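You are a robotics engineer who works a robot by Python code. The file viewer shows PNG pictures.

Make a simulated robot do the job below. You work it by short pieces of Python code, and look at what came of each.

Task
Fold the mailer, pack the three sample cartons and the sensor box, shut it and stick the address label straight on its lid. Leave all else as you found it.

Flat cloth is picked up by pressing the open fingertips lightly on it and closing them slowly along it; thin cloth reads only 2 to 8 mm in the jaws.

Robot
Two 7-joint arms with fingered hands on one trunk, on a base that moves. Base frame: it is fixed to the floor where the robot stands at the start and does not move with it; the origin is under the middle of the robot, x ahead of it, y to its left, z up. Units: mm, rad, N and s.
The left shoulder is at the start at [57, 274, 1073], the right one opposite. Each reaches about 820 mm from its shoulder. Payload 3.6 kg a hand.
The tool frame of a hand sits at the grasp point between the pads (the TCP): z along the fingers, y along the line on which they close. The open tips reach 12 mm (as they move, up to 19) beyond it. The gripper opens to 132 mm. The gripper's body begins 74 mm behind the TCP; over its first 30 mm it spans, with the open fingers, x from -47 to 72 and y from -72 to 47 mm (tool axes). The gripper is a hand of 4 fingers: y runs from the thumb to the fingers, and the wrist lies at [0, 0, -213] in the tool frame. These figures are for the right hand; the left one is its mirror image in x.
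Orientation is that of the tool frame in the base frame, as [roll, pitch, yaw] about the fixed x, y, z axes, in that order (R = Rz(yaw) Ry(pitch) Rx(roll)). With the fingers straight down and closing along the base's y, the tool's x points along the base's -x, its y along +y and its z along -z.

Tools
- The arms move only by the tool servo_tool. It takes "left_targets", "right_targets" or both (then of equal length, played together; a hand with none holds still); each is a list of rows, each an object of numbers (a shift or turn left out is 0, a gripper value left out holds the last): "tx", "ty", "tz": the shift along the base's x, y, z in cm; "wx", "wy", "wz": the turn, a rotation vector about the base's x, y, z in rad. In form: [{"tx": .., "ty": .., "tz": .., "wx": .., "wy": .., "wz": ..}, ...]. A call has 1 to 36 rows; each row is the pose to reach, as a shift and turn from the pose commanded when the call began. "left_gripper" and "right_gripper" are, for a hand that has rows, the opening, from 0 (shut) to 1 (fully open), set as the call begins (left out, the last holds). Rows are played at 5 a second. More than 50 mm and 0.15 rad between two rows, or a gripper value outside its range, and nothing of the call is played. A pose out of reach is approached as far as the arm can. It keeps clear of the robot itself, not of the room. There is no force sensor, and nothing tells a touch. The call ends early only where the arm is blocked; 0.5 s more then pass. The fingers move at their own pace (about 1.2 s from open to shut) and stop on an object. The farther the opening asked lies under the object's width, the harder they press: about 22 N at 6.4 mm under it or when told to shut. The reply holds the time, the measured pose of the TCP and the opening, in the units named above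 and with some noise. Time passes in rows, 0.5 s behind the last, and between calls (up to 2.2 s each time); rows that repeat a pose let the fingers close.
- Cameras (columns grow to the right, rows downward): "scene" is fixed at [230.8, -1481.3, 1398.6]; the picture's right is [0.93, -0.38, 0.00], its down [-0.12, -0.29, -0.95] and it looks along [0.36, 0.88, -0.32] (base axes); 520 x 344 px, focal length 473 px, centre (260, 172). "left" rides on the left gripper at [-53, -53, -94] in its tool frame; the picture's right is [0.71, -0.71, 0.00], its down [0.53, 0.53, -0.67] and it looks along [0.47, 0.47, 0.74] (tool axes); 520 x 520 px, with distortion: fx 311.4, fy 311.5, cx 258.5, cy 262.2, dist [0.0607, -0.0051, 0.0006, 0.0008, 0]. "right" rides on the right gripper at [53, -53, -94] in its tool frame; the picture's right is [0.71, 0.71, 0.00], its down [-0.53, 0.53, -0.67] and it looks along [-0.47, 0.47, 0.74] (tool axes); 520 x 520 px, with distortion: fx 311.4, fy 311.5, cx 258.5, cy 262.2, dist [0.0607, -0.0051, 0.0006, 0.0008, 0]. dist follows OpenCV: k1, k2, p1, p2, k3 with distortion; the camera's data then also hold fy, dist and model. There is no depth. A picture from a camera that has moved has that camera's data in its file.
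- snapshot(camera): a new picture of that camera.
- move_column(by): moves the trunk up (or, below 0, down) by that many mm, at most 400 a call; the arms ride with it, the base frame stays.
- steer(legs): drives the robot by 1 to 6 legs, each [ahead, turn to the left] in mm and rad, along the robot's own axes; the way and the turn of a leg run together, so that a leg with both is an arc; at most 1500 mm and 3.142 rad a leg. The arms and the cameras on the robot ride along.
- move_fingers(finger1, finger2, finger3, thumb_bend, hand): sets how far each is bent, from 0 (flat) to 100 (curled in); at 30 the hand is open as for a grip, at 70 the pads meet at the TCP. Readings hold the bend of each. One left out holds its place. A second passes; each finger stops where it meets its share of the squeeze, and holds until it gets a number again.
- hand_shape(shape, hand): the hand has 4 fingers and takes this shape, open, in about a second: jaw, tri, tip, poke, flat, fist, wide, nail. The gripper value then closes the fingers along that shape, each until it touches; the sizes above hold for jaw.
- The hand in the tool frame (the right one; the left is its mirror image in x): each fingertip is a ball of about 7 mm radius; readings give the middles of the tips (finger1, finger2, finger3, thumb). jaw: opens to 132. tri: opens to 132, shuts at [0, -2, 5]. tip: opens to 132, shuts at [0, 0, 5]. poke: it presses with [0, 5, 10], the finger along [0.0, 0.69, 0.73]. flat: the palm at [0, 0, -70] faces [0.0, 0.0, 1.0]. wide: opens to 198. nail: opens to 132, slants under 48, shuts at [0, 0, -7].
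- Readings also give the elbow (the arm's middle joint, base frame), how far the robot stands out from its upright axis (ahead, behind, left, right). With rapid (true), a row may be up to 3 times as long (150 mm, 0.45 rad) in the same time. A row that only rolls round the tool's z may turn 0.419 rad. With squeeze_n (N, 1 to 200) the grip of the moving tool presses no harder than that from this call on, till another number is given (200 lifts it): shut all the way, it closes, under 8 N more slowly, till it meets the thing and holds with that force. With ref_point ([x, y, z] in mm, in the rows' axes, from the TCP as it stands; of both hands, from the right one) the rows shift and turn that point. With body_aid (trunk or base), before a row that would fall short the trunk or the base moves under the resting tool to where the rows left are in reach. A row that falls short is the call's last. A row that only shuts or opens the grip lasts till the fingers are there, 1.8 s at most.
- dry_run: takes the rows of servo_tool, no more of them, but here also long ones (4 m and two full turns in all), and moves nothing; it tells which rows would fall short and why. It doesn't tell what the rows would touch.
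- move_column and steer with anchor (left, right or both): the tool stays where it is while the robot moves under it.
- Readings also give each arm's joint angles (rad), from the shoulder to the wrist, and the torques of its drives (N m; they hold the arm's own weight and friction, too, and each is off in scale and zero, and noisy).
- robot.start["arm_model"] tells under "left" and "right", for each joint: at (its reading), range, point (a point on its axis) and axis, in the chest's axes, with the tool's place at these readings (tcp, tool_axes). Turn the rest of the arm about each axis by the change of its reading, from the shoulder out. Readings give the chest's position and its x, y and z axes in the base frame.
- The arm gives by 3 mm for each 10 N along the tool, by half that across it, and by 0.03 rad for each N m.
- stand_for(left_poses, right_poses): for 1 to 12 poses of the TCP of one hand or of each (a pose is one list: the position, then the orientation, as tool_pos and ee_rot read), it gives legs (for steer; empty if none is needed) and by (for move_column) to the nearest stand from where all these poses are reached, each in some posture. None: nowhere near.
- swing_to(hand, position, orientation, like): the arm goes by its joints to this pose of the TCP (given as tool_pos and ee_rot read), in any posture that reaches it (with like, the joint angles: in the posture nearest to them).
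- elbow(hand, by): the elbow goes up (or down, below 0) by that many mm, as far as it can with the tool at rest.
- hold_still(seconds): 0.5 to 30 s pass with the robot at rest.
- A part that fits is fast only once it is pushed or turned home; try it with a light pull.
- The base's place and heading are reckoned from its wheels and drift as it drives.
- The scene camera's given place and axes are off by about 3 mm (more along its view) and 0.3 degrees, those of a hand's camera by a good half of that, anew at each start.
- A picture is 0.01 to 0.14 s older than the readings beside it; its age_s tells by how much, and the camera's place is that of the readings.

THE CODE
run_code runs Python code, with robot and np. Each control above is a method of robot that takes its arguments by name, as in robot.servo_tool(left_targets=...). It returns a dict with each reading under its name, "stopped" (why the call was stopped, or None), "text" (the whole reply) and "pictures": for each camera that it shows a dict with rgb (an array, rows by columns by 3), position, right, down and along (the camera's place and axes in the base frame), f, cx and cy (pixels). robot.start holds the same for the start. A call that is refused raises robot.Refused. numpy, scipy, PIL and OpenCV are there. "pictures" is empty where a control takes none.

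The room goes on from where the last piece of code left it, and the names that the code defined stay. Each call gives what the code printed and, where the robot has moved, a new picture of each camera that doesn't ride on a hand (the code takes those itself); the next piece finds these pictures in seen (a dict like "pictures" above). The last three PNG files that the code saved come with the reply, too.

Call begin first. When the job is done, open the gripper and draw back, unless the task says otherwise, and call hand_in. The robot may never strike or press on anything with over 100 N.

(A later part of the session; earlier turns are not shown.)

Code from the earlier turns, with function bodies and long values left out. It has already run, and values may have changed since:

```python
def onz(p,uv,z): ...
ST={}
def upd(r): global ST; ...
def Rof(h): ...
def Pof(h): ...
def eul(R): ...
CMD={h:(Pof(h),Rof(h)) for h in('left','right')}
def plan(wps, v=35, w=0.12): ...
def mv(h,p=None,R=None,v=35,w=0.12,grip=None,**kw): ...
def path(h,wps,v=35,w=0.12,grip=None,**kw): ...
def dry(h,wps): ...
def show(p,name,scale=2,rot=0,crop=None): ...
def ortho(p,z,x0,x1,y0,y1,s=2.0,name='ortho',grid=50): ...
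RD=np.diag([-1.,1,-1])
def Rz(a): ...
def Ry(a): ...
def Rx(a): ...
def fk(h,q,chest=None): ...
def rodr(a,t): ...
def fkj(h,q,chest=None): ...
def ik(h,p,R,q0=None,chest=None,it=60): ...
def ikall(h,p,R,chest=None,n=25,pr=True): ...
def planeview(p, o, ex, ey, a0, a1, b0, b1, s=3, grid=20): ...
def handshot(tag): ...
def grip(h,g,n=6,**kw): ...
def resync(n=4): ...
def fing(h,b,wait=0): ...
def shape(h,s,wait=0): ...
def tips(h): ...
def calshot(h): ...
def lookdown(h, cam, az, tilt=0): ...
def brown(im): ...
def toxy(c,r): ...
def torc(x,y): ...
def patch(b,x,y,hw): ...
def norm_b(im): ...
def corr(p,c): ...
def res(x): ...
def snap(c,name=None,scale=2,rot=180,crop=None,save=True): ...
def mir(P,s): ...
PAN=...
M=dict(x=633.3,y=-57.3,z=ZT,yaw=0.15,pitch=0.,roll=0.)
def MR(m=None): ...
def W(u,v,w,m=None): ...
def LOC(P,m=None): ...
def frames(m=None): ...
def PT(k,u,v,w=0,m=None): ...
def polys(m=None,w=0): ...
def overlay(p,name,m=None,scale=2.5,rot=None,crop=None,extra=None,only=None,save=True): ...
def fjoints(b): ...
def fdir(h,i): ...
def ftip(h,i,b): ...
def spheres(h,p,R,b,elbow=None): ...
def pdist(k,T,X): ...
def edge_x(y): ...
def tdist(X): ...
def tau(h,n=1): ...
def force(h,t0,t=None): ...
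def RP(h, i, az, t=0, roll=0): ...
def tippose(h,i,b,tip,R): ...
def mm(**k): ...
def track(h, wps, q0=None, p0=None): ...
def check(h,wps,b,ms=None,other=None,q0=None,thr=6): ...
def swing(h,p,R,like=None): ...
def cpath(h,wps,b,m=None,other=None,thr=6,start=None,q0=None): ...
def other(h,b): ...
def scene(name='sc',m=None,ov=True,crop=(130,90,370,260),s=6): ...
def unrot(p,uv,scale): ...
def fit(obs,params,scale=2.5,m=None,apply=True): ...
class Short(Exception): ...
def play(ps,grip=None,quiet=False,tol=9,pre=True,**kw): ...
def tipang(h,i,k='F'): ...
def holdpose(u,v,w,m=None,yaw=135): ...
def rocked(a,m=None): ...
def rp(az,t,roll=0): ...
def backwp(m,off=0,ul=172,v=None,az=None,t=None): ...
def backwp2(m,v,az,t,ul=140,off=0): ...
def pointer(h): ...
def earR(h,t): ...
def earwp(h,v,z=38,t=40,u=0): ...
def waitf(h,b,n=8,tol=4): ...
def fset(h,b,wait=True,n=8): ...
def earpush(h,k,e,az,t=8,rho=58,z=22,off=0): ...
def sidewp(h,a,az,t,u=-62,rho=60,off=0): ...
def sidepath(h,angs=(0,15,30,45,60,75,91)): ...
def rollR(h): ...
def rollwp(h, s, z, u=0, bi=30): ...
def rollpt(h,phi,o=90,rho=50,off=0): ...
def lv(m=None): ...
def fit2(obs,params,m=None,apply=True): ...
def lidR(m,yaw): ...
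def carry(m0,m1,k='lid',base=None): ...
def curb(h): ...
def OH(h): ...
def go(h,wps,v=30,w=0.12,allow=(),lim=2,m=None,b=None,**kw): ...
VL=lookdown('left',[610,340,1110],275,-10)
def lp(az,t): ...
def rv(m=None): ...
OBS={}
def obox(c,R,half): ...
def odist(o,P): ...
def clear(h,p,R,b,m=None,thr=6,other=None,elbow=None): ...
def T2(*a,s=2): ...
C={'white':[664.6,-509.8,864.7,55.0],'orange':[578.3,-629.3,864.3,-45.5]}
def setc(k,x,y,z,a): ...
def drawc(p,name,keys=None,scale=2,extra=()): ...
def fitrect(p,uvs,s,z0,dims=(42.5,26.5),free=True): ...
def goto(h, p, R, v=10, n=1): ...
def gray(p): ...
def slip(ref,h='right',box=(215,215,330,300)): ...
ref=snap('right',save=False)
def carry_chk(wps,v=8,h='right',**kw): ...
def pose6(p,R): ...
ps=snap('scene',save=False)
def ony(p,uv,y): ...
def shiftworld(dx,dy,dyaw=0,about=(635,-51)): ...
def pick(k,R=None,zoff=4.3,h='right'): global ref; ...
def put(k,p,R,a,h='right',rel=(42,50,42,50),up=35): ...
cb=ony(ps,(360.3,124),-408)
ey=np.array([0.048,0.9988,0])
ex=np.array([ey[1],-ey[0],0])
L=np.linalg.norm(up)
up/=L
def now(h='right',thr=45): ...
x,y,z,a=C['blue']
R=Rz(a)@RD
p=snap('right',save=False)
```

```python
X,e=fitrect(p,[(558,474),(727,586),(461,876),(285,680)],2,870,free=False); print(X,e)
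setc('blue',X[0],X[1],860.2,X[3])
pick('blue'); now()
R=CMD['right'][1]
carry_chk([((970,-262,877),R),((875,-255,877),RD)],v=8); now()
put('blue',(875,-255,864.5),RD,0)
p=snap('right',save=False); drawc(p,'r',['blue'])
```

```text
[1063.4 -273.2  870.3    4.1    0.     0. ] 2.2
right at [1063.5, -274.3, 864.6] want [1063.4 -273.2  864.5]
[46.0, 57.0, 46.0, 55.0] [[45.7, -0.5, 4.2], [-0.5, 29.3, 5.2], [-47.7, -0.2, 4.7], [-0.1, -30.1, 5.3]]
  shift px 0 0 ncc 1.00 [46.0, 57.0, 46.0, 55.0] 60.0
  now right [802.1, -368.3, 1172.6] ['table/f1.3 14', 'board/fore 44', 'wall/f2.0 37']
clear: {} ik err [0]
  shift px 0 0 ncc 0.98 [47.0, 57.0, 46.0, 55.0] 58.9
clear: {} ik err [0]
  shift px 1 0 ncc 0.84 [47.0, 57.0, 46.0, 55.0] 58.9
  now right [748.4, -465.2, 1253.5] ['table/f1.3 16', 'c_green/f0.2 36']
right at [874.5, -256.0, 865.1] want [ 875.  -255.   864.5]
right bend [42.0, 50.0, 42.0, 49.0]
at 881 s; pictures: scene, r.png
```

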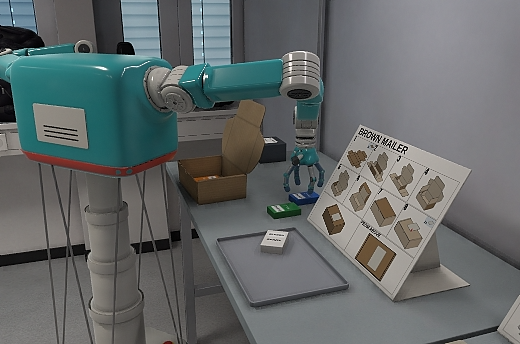

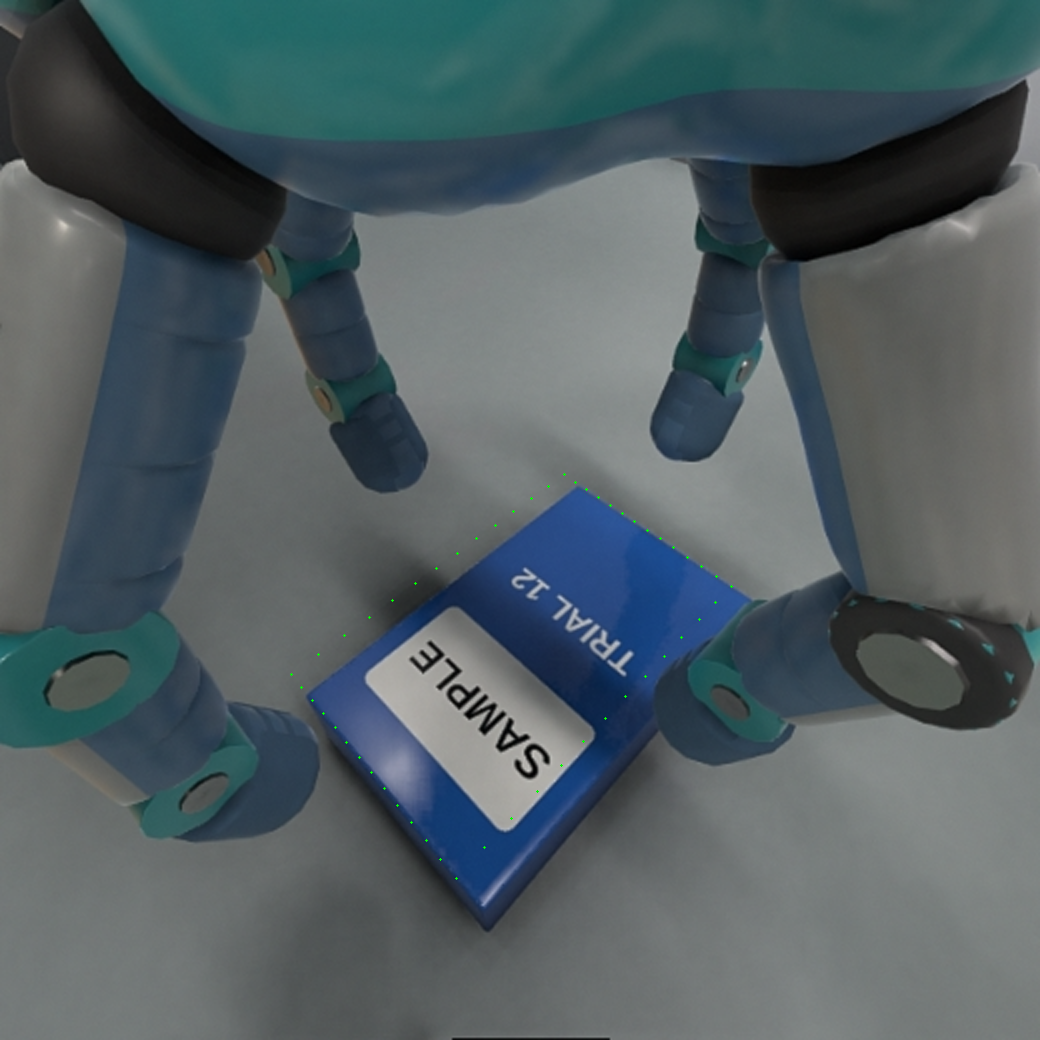

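```python
setc('blue',875,-260,860.2,0)
go('right',[((860,-290,980),RD),((795,-380,1065),RD)],v=35)
r=upd(robot.steer(legs=[[0,-0.716]])); print(r['stopped'],ST['robot x, y, heading']); resync()
print(ST['chest position'])
print(VL[0],CMD['left'][0],CMD['right'][0])
pp,RR=lookdown('right',(600,-350,1130),75,-5)
go('right',[((600,-520,1060),Rz(-10)@RD),(pp,RR)],v=40)
go('left',[(VL[0]+[30,20,10],VL[1])],v=30)
shape('right','wide',0.5); shape('left','wide',0.5)
pr=snap('right',save=False); overlay(pr,'r',scale=2)
pl=snap('left',save=False); overlay(pl,'l',scale=2)
```

```text
clear: {} ik err [0, 0]
right at [ 795.2 -382.  1063.6] err [ 0.2 -2.  -1.4] rerr [2. 0. 5.] w 51.5 [0.7, 2.5, -1.2, 2.2, 2.1, -1.0, -1.0]
None [299.0, -54.2, -0.004]
left shift [ 303.8 -121.2   -0.4] sd [0.6 0.3 0.4]
right shift [-327.  -232.3   -1.6] sd [0.1 0.1 0.1]
[300.2, -53.8, 1213.7]
[ 616.3  250.  1031.7] [ 637.5  274.4 1068.5] [ 468.  -612.3 1063.4]
clear: {} ik err [0, 0]
right at [ 619.5 -268.7 1040.4] err [ 0.1 -0.2 -1.3] rerr [-7. -3.  1.] w 51.5 [1.1, 1.1, -0.8, 2.4, 1.6, -1.7, -0.6]
clear: {} ik err [0]
left at [ 646.7  270.9 1041. ] err [ 0.4  0.9 -0.7] rerr [-5.  1.  1.] w 65.8 [0.7, 1.5, -0.5, 2.2, 1.7, -1.5, -1.3]
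at 895 s; pictures: scene, r.png, l.png
```

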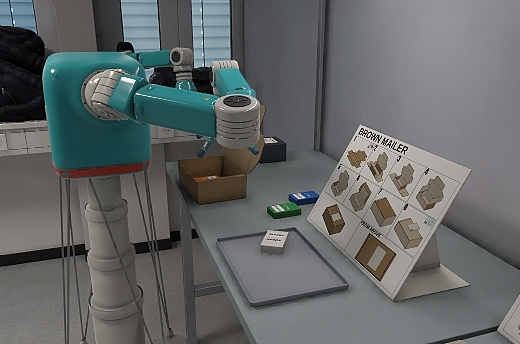

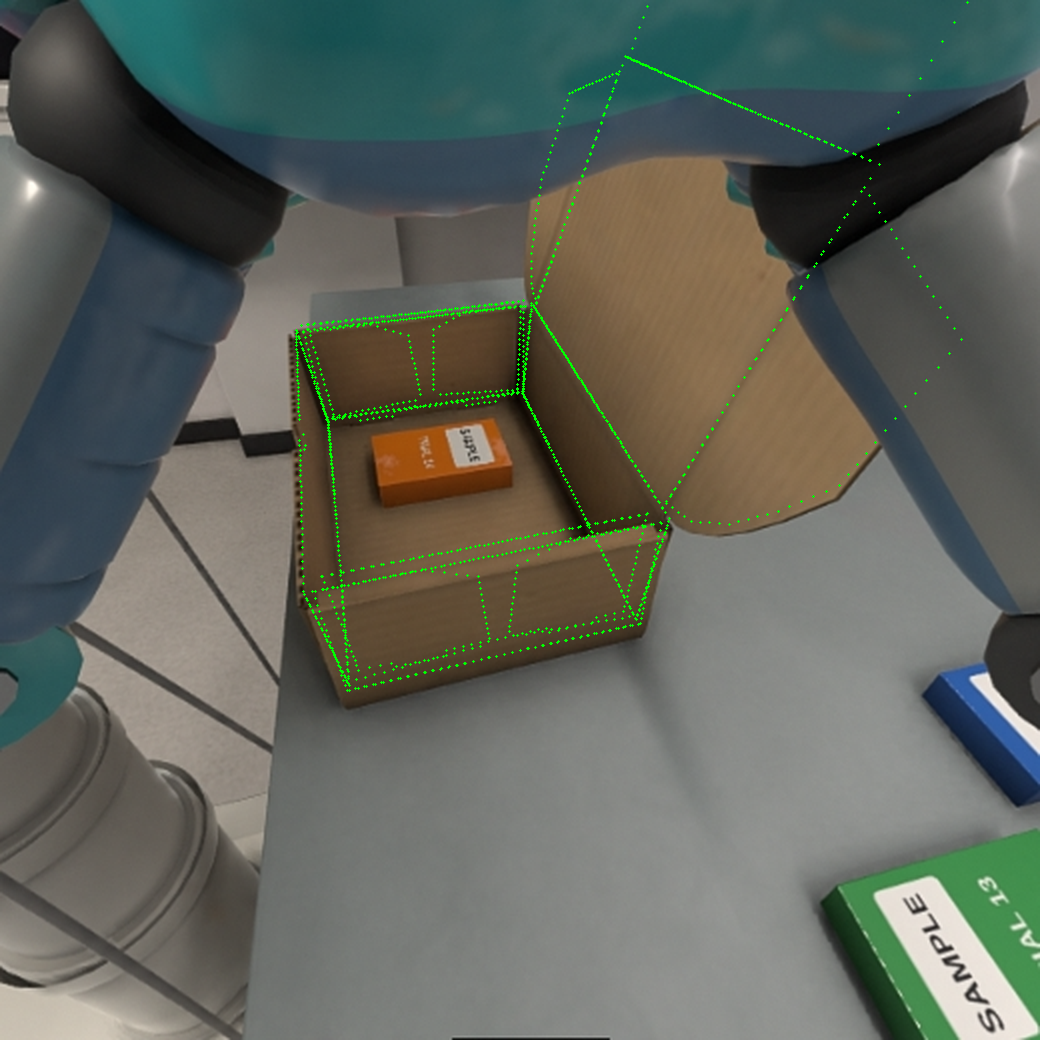

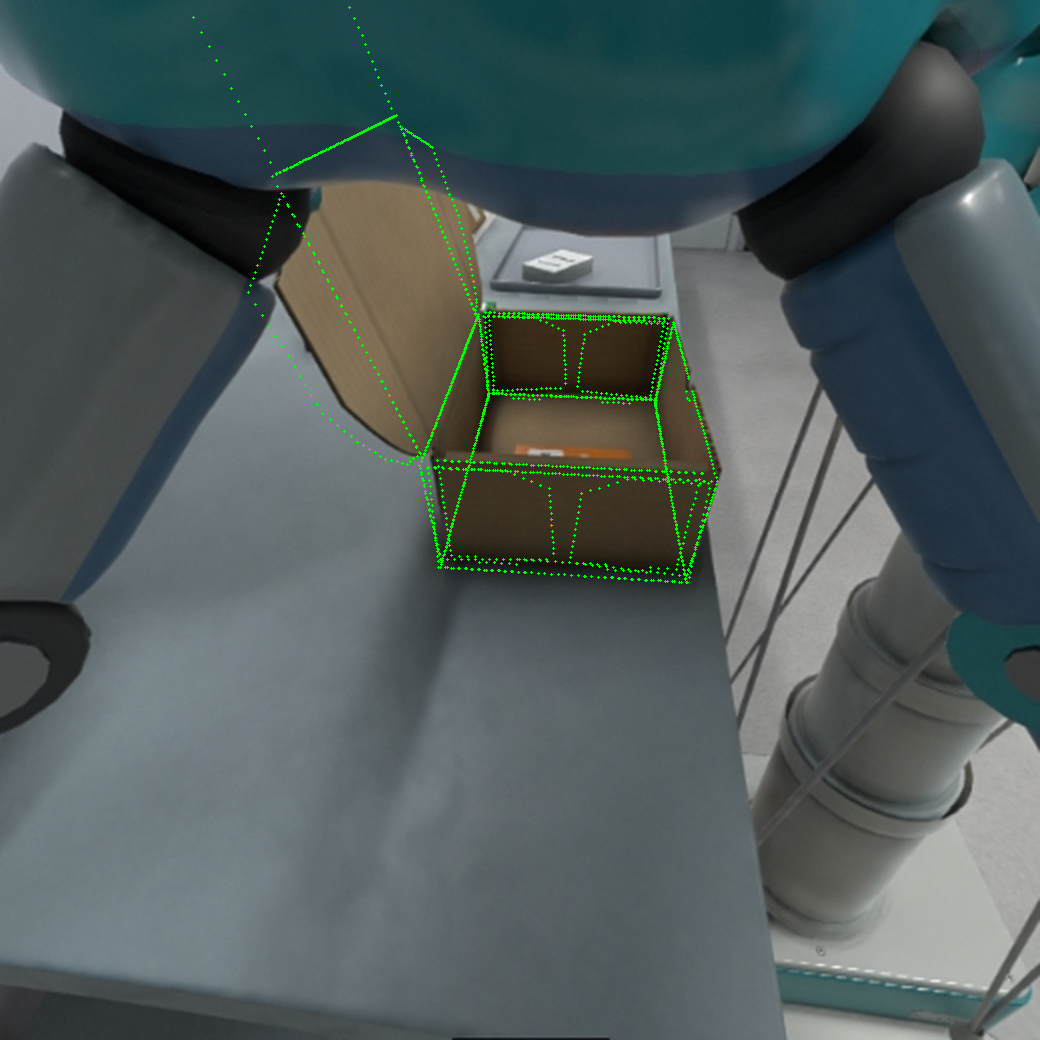

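```python
print({k:(v[0],v[1],v[2],np.round(v[3],1).tolist()) for k,v in PAN.items()})
for nm,pp_,uv in [('rFR',pr,(346,708)),('rBR',pr,(643,635)),('lFL',pl,(689,571)),('lBL',pl,(443,561))]:
    print(nm,np.round(onz(pp_,unrot(pp_,uv,2),850.5),1))
print([np.round(W(u,v,0),1) for u,v in((-76.7,-120.5),(76.7,-120.5),(-76.7,120.5),(76.7,120.5))])
```

```text
{'base': (None, None, None, [[-76.7, -120.5], [76.7, -120.5], [76.7, 120.5], [-76.7, 120.5]]), 'F': ('base', (-76.7, 0), (0, 1), [[-76.7, -117.7], [-76.7, 117.7], [-150.7, 117.7], [-150.7, 10.0], [-142.7, 7.0], [-140.2, 0.0], [-142.7, -7.0], [-150.7, -10.0], [-150.7, -117.7]]), 'B': ('base', (76.7, 0), (0, -1), [[76.7, -117.7], [151.7, -117.7], [151.7, 117.7], [76.7, 117.7]]), 'lid': ('B', (151.7, 0), (0, -1), [[151.7, -110.3], [301.0, -110.3], [301.0, 110.3], [151.7, 110.3]]), 'tuck': ('lid', (301, 0), (0, -1), [[301.0, -105.3], [355.0, -105.3], [366.0, -100.5], [371.7, -89.0], [371.7, 89.0], [366.0, 100.5], [355.0, 105.3], [301.0, 105.3]]), 'eFL': ('F', (0, 117.7), (1, 0), [[-79.7, 117.7], [-79.7, 185.0], [-84.0, 190.0], [-133.0, 190.0], [-146.0, 166.0], [-149.0, 117.7]]), 'eBL': ('B', (0, 117.7), (1, 0), [[80.5, 117.7], [80.5, 185.0], [85.0, 190.0], [134.0, 190.0], [147.0, 166.0], [150.0, 117.7]]), 'oL': ('base', (0, 120.5), (1, 0), [[-77.8, 120.5], [77.8, 120.5], [77.8, 196.3], [-77.8, 196.3]]), 'sL': ('oL', (0, 196.3), (1, 0), [[-74.0, 196.3], [74.0, 196.3], [74.0, 203.8], [-74.0, 203.8]]), 'iL': ('sL', (0, 203.8), (1, 0), [[-73.7, 203.8], [73.7, 203.8], [71.0, 275.8], [55.0, 275.8], [53.0, 280.0], [29.0, 280.0], [27.0, 275.8], [-27.0, 275.8], [-29.0, 280.0], [-53.0, 280.0], [-55.0, 275.8], [-71.0, 275.8]]), 'dL': ('lid', (0, 110.3), (1, 0), [[155.0, 110.3], [161.0, 130.0], [176.0, 148.0], [196.0, 163.0], [219.0,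 175.8], [272.0, 175.8], [294.0, 110.3]]), 'eFR': ('F', (0, -117.7), (-1, 0), [[-79.7, -117.7], [-79.7, -185.0], [-84.0, -190.0], [-133.0, -190.0], [-146.0, -166.0], [-149.0, -117.7]]), 'eBR': ('B', (0, -117.7), (-1, 0), [[80.5, -117.7], [80.5, -185.0], [85.0, -190.0], [134.0, -190.0], [147.0, -166.0], [150.0, -117.7]]), 'oR': ('base', (0, -120.5), (-1, 0), [[-77.8, -120.5], [77.8, -120.5], [77.8, -196.3], [-77.8, -196.3]]), 'sR': ('oR', (0, -196.3), (-1, 0), [[-74.0, -196.3], [74.0, -196.3], [74.0, -203.8], [-74.0, -203.8]]), 'iR': ('sR', (0, -203.8), (-1, 0), [[-73.7, -203.8], [73.7, -203.8], [71.0, -275.8], [55.0, -275.8], [53.0, -280.0], [29.0, -280.0], [27.0, -275.8], [-27.0, -275.8], [-29.0, -280.0], [-53.0, -280.0], [-55.0, -275.8], [-71.0, -275.8]]), 'dR': ('lid', (0, -110.3), (-1, 0), [[155.0, -110.3], [161.0, -130.0], [176.0, -148.0], [196.0, -163.0], [219.0, -175.8], [272.0, -175.8], [294.0, -110.3]])}
rFR [ 557.8 -175.5  850.5]
rBR [ 713.4 -173.6  850.5]
lFL [556.2  63.1 850.5]
lBL [712.6  67.9 850.5]
[array([ 559.8, -166.5,  852.7]), array([ 713.2, -166.5,  852.7]), array([559.8,  74.5, 852.7]), array([713.2,  74.5, 852.7])]
at 895 s; pictures: none, as the robot has not moved
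```

```python
shiftworld(-1.5,-8.5); M.update(yaw=1.0)
shape('right','jaw',0.5); grip('right',0.78)
x,y,z,a=C['green']; R=Rz(a)@RD
go('right',[((680,-330,1010),RD),((x,y,940),R),((x,y,900),R)],v=25)
p=snap('right',save=False); drawc(p,'r',['green','blue'])
```

```text
clear: {} ik err [0, 0, 0]
right at [ 774.8 -334.   898.1] err [ 1.3 -0.5 -1.9] rerr [-5.  5.  4.] w 100.4 [1.0, 0.9, -1.0, 1.6, 1.3, -1.6, -0.7]
at 901 s; pictures: scene, r.png
```

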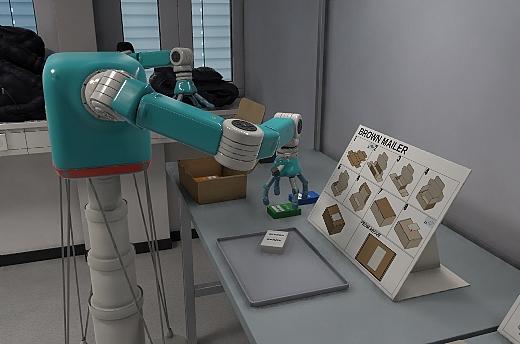

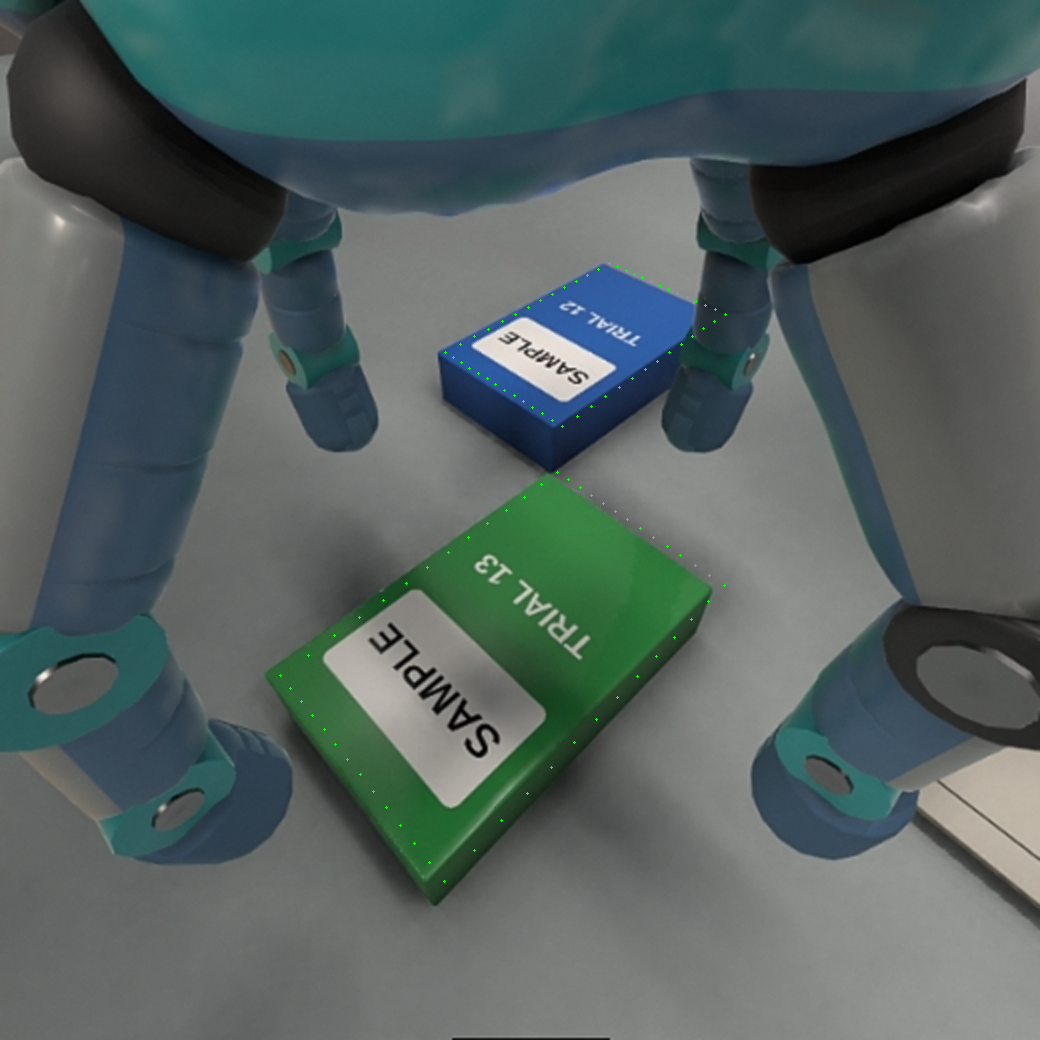

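```python
X,e=fitrect(p,[(549,473),(711,591),(432,876),(266,675)],2,870,free=False); print(X,e)
dx,dy=X[0]-C['green'][0],X[1]-C['green'][1]
setc('green',X[0],X[1],860.2,X[3]); setc('blue',C['blue'][0]+dx,C['blue'][1]+dy,860.2,0)
setc('orange',*W(1,43,10),M['yaw'])
pick('green')
RB=Rz(M['yaw'])@RD
carry_chk([((700,-300,877),RB),((634,-268,878),RB),((634,-268,958),RB),(W(0,-42,105),RB),(W(1,-43,50),RB)])
p=snap('right',save=False); overlay(p,'r',scale=2)
```

```text
[ 772.2 -331.1  868.6   -0.3    0.     0. ] 2.1
right at [772.6, -331.0, 863.7] want [ 772.2 -331.1  864.5]
[47.0, 57.0, 45.0, 54.0] [[43.6, -0.1, 5.5], [-0.7, 28.5, 5.6], [-49.0, 0.3, 5.0], [-0.3, -30.9, 5.1]]
  shift px 0 0 ncc 0.99 [48.0, 57.0, 45.0, 54.0] 59.5
clear: {} ik err [0]
  shift px 0 0 ncc 0.93 [47.0, 57.0, 45.0, 54.0] 59.5
clear: {} ik err [0]
  shift px 0 0 ncc 0.86 [48.0, 57.0, 45.0, 54.0] 59.5
clear: {} ik err [0]
  shift px 0 0 ncc 0.86 [48.0, 57.0, 45.0, 54.0] 59.4
clear: {} ik err [0]
  shift px 0 0 ncc 0.77 [48.0, 57.0, 45.0, 54.0] 59.3
clear: {} ik err [0]
  shift px 1 0 ncc 0.78 [48.0, 57.0, 45.0, 54.0] 59.4
at 925 s; pictures: scene, r.png
```

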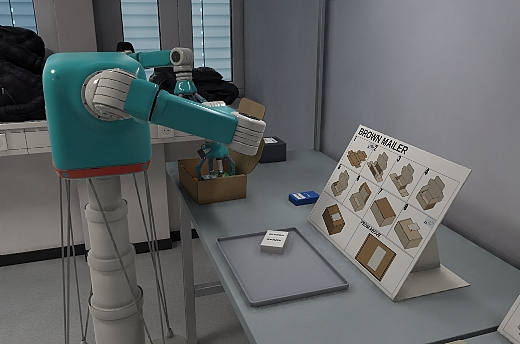

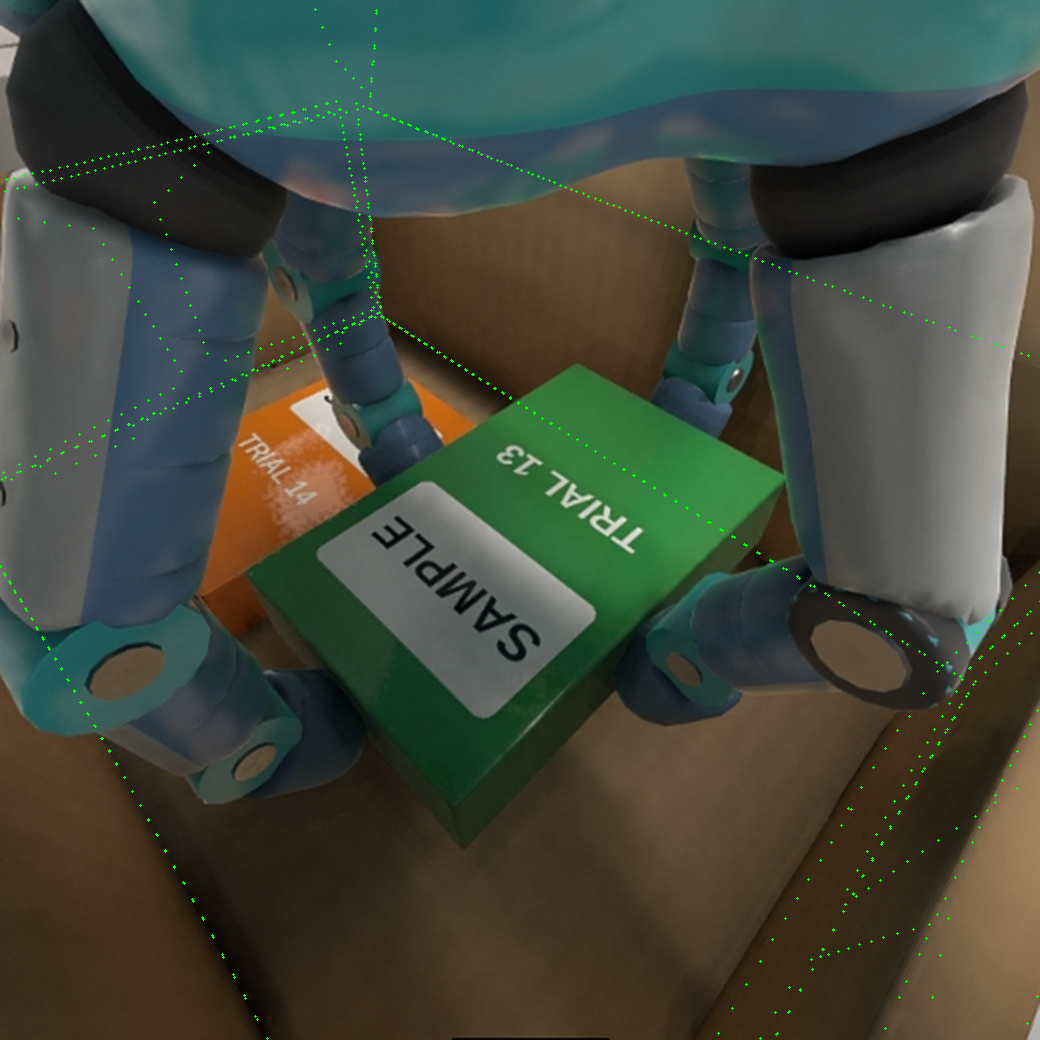

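```python
put('green',W(0,-42,13.7),RB,M['yaw'],rel=(43,50,41,50.5),up=30)
go('right',[(W(0,-38,110),RB),(W(-20,-60,140),RB)],v=20)
p=snap('right',save=False); drawc(p,'r0',['green','orange'])
x,y,z,a=C['blue']; R=Rz(a)@RD
go('right',[((620,-320,990),RD),((790,-330,960),RD),((x,y,930),R)],v=30)
grip('right',0.78)
go('right',[((x,y,900),R)],v=20)
p=snap('right',save=False); drawc(p,'r',['blue'])
```

```text
right at [635.8, -96.6, 866.0] want [635.7 -96.5 866.4]
right bend [43.0, 50.0, 41.0, 50.0]
clear: {(0, 'iR/f3.1'): 8.0} ik err [0, 0]
right at [ 616.1 -115.3  993.3] err [ 0.  -0.5  0.6] rerr [4. 0. 2.] w 49.9 [1.3, 0.6, -1.2, 2.1, 1.4, -1.7, 0.2]
clear: {} ik err [0, 0, 0]
right at [ 874.2 -266.8  927.4] err [ 2.  -0.7 -2.6] rerr [-5.  8.  4.] w 49.9 [1.3, 0.6, -1.2, 1.1, 1.4, -1.5, -0.9]
clear: {} ik err [0]
right at [ 873.7 -266.6  898.2] err [ 1.5 -0.5 -1.8] rerr [-4.  4.  4.] w 101.1 [1.2, 0.6, -1.2, 1.0, 1.4, -1.5, -0.9]
at 938 s; pictures: scene, r0.png, r.png
```

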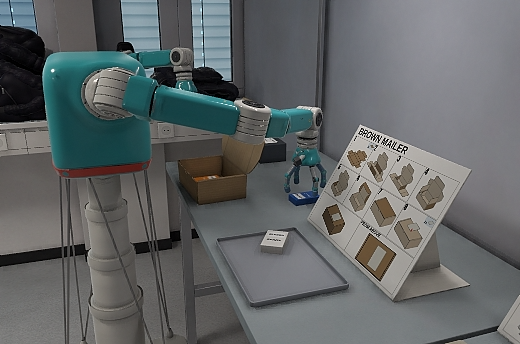

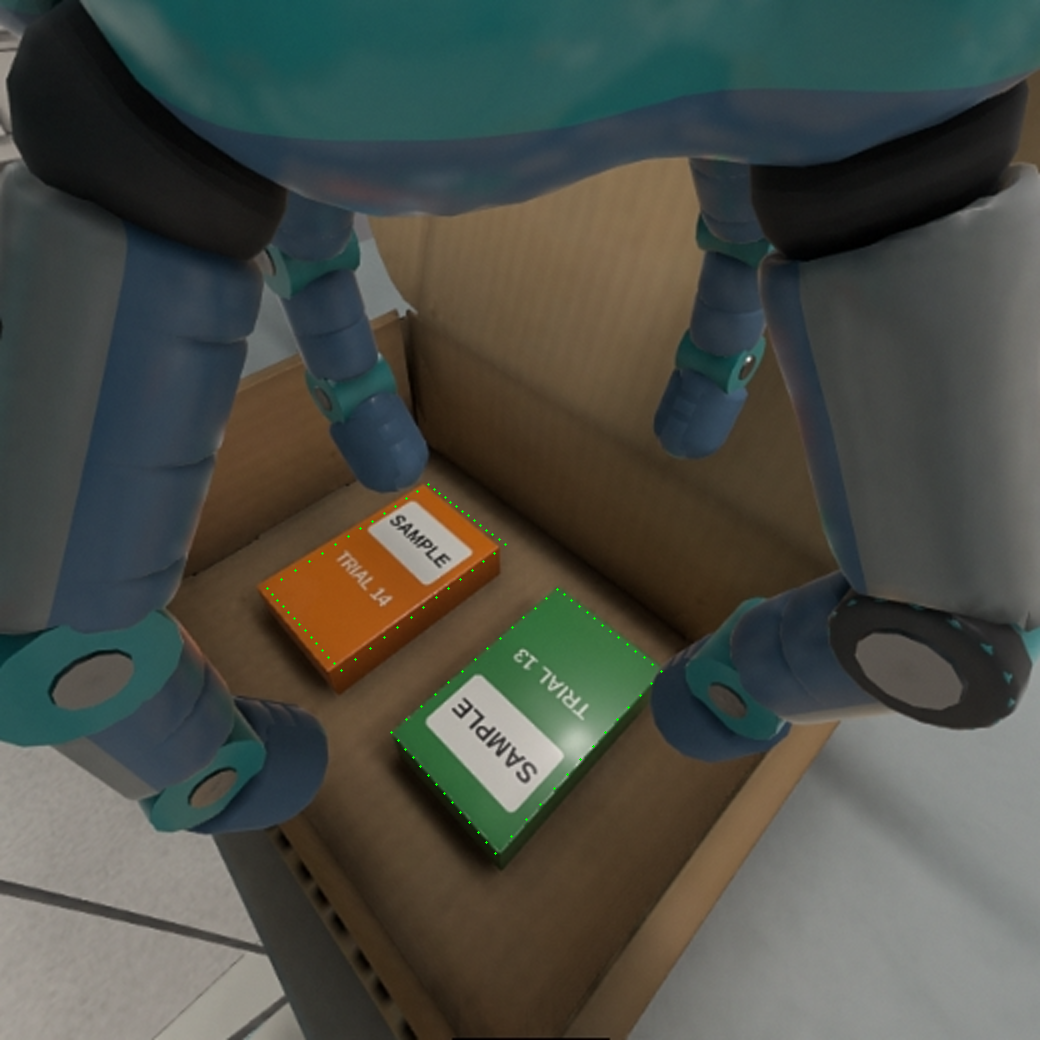

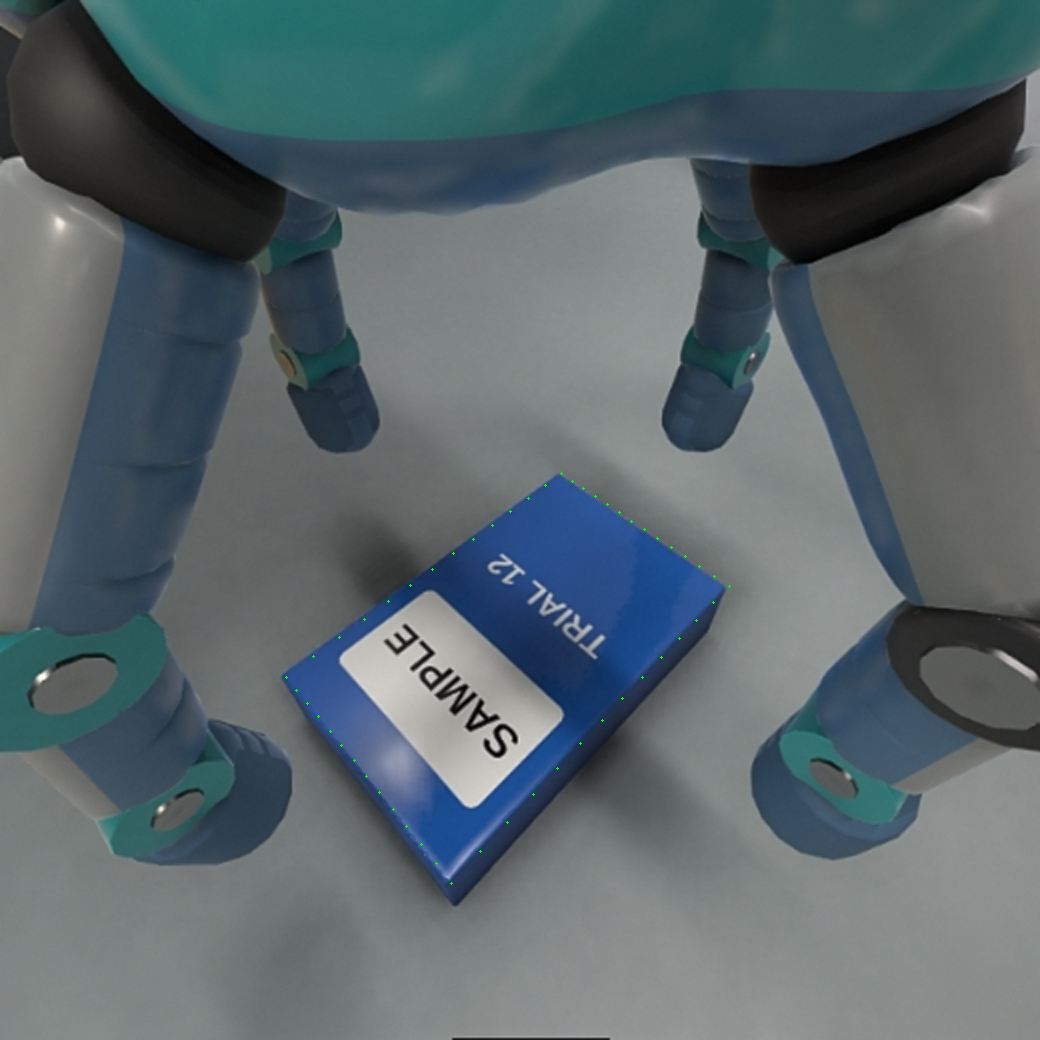

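```python
setc('orange',*W(-1,43,10),M['yaw'])
pick('blue'); zg=Pof('right')[2]-12
carry_chk([((790,-310,877),RB),((700,-305,877),RB),((634,-268,878),RB),((634,-268,958),RB),(W(0,-60,105),RB),(W(0,41,105),RB),(W(0,43,60),RB)])
p=snap('right',save=False); overlay(p,'r0',scale=1.5)
put('blue',W(0,43,34),RB,M['yaw'],rel=(42,50.5,42,50),up=30)
go('right',[(W(0,38,115),RB),(W(-20,-60,140),RB)],v=20)
p=snap('right',save=False); drawc(p,'r',['green','blue'])
```

```text
right at [872.5, -265.3, 866.2] want [ 872.2 -266.1  864.5]
[47.0, 57.0, 46.0, 54.0] [[45.2, -0.2, 4.9], [0.2, 29.5, 5.0], [-47.0, 0.0, 5.7], [-0.3, -31.1, 4.0]]
  shift px 0 0 ncc 0.99 [47.0, 57.0, 46.0, 54.0] 60.1
clear: {} ik err [0]
  shift px 0 0 ncc 0.94 [47.0, 57.0, 46.0, 54.0] 60.1
clear: {} ik err [0]
  shift px 0 0 ncc 0.85 [47.0, 57.0, 46.0, 54.0] 60.0
clear: {} ik err [0]
  shift px 0 0 ncc 0.80 [47.0, 57.0, 46.0, 54.0] 59.8
clear: {} ik err [0]
  shift px 0 0 ncc 0.80 [47.0, 57.0, 46.0, 54.0] 59.0
clear: {} ik err [0]
  shift px 1 0 ncc 0.77 [47.0, 57.0, 46.0, 54.0] 59.2
clear: {} ik err [0]
  shift px 1 0 ncc 0.78 [47.0, 57.0, 46.0, 54.0] 59.2
clear: {} ik err [0]
  shift px 1 0 ncc 0.78 [47.0, 57.0, 46.0, 54.0] 59.2
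right at [634.1, -11.5, 887.5] want [634.2 -11.5 886.7]
right bend [42.0, 50.0, 42.0, 49.0]
clear: {} ik err [0, 0]
right at [ 617.1 -115.3  992.8] err [ 1.  -0.5  0.1] rerr [-3.  4.  1.] w 51.6 [1.3, 0.5, -1.1, 2.1, 1.4, -1.7, 0.2]
at 974 s; pictures: scene, r0.png, r.png
```

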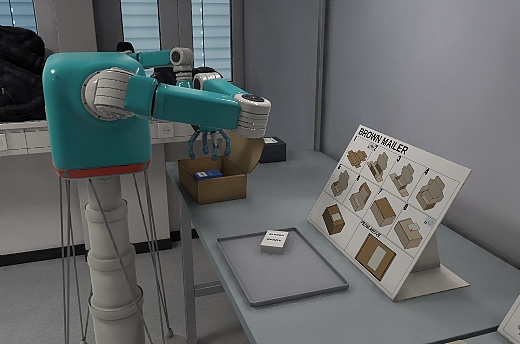

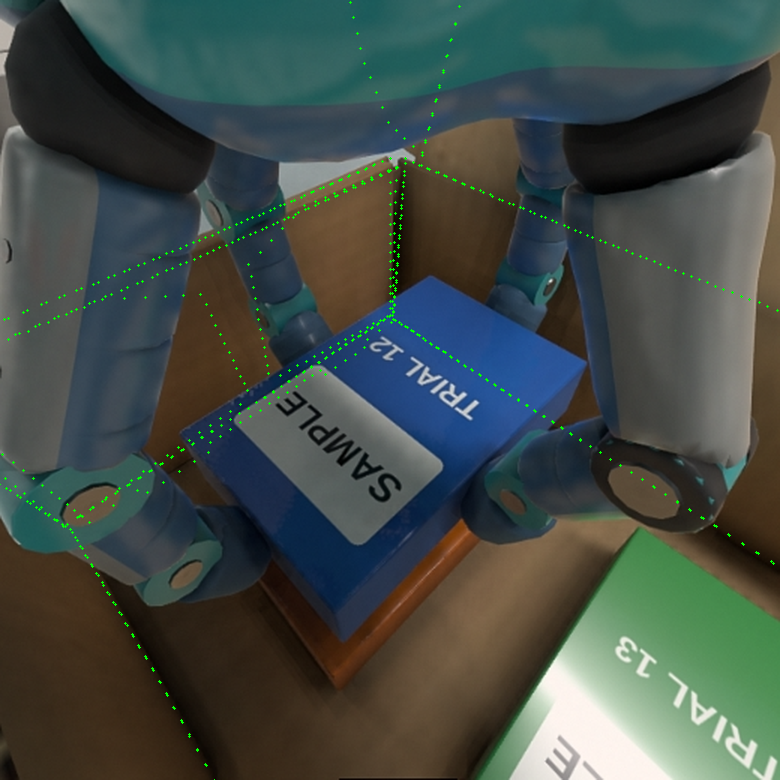

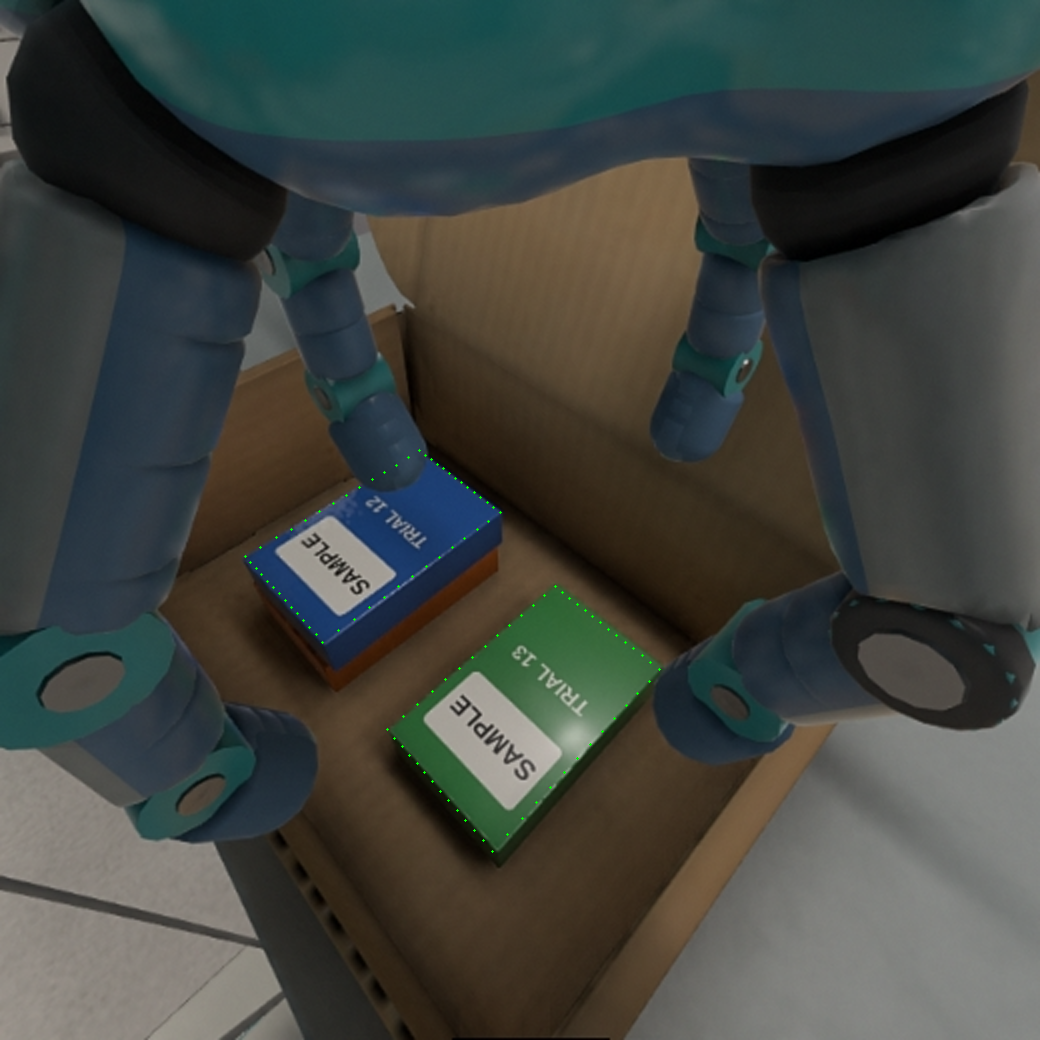

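```python
x,y,z,a=C['white']; print(C['white']); R=Rz(a)@RD
go('right',[((640,-330,990),Rz(20)@RD),((x,y,950),R)],v=30)
grip('right',0.76)
go('right',[((x,y,905),R)],v=20)
p=snap('right',save=False); drawc(p,'r',['white'])
```

```text
[np.float64(664.6), np.float64(-513.3), np.float64(864.7), 55.0]
clear: {} ik err [0, 0]
right at [ 663.7 -514.3  948.4] err [-0.9 -1.  -1.6] rerr [ 1. -2.  3.] w 51.6 [0.7, 1.6, -1.0, 2.0, 1.6, -1.3, -2.0]
clear: {} ik err [0]
right at [ 665.3 -513.1  904.3] err [ 0.7  0.2 -0.7] rerr [-0. -2.  3.] w 95.2 [0.7, 1.5, -1.0, 1.9, 1.5, -1.2, -2.0]
at 985 s; pictures: scene, r.png
```

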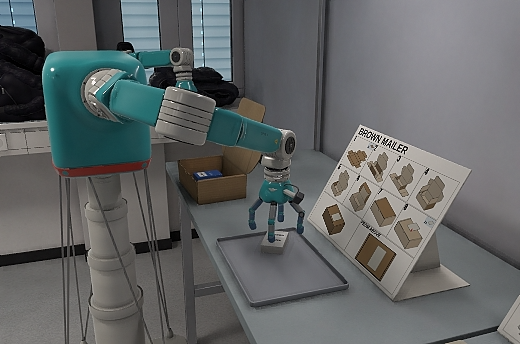

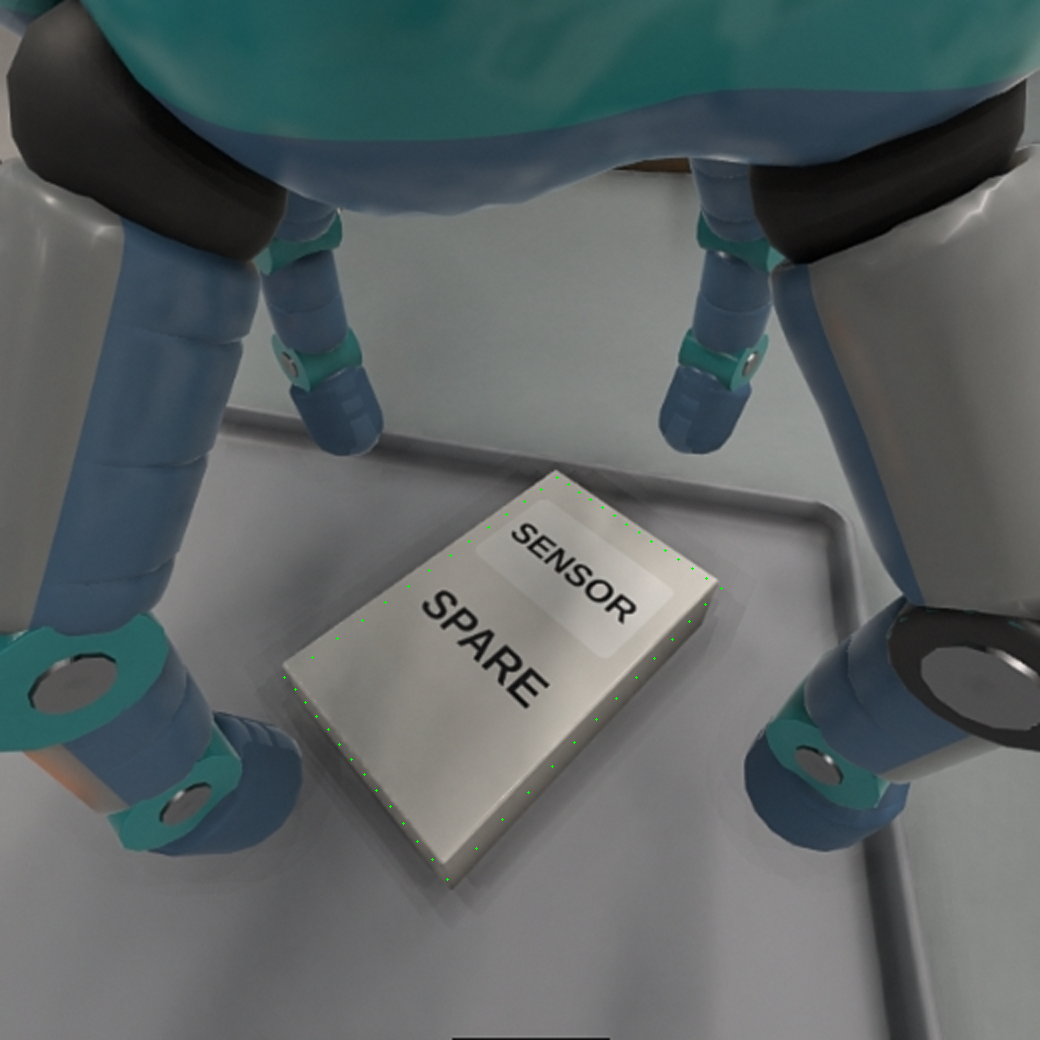

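```python
X,e=fitrect(p,[(556,470),(718,579),(443,863),(281,666)],2,874,free=False); print(X,e)
setc('white',X[0],X[1],864.7,X[3])
pick('white',zoff=4.0)
R=CMD['right'][1]; x,y,_=CMD['right'][0]
carry_chk([((x-5,y-10,890),R),((x-5,y-10,890),Rz(25)@RD),((640,-380,890),Rz(10)@RD),((634,-272,880),RB),((634,-268,958),RB),(W(0,-42,105),RB),(W(1,-43,62),RB)])
p=snap('right',save=False); overlay(p,'r0',scale=1.5)
put('white',W(1,-43,33.5),RB,M['yaw'],rel=(42,51,42,50),up=35)
go('right',[(W(0,-40,118),RB),(W(-20,-60,150),RB)],v=20)
p=snap('right',save=False); drawc(p,'r',['white','blue'])
```

```text
[ 663.6 -511.5  875.8   54.8    0.     0. ] 0.5
right at [664.2, -511.9, 867.6] want [ 663.6 -511.5  868.7]
[47.0, 56.0, 45.0, 55.0] [[44.7, 0.5, 5.4], [-0.2, 30.8, 4.7], [-47.8, -0.3, 5.9], [0.7, -29.5, 3.9]]
  shift px 0 0 ncc 1.00 [47.0, 55.0, 45.0, 55.0] 59.9
clear: {} ik err [0]
  shift px 0 0 ncc 1.00 [47.0, 55.0, 45.0, 55.0] 59.9
clear: {} ik err [0]
  shift px 0 0 ncc 0.82 [47.0, 55.0, 45.0, 55.0] 59.8
clear: {} ik err [0]
  shift px 0 0 ncc 0.79 [47.0, 55.0, 45.0, 55.0] 59.6
clear: {} ik err [0]
  shift px 0 0 ncc 0.82 [47.0, 55.0, 45.0, 55.0] 59.6
clear: {} ik err [0]
  shift px 0 0 ncc 0.83 [47.0, 55.0, 45.0, 55.0] 59.6
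clear: {} ik err [0]
  shift px 0 0 ncc 0.82 [47.0, 55.0, 45.0, 55.0] 59.6
clear: {} ik err [0]
  shift px 0 0 ncc 0.83 [47.0, 55.0, 45.0, 55.0] 59.6
right at [636.2, -98.4, 887.6] want [636.8 -97.5 886.2]
right bend [42.0, 51.0, 41.0, 50.0]
clear: {} ik err [0, 0]
right at [ 616.4 -113.7 1003.4] err [0.3 1.1 0.7] rerr [-4.  1.  2.] w 51.6 [1.3, 0.5, -1.1, 2.1, 1.4, -1.7, 0.2]
at 1020 s; pictures: scene, r0.png, r.png
```

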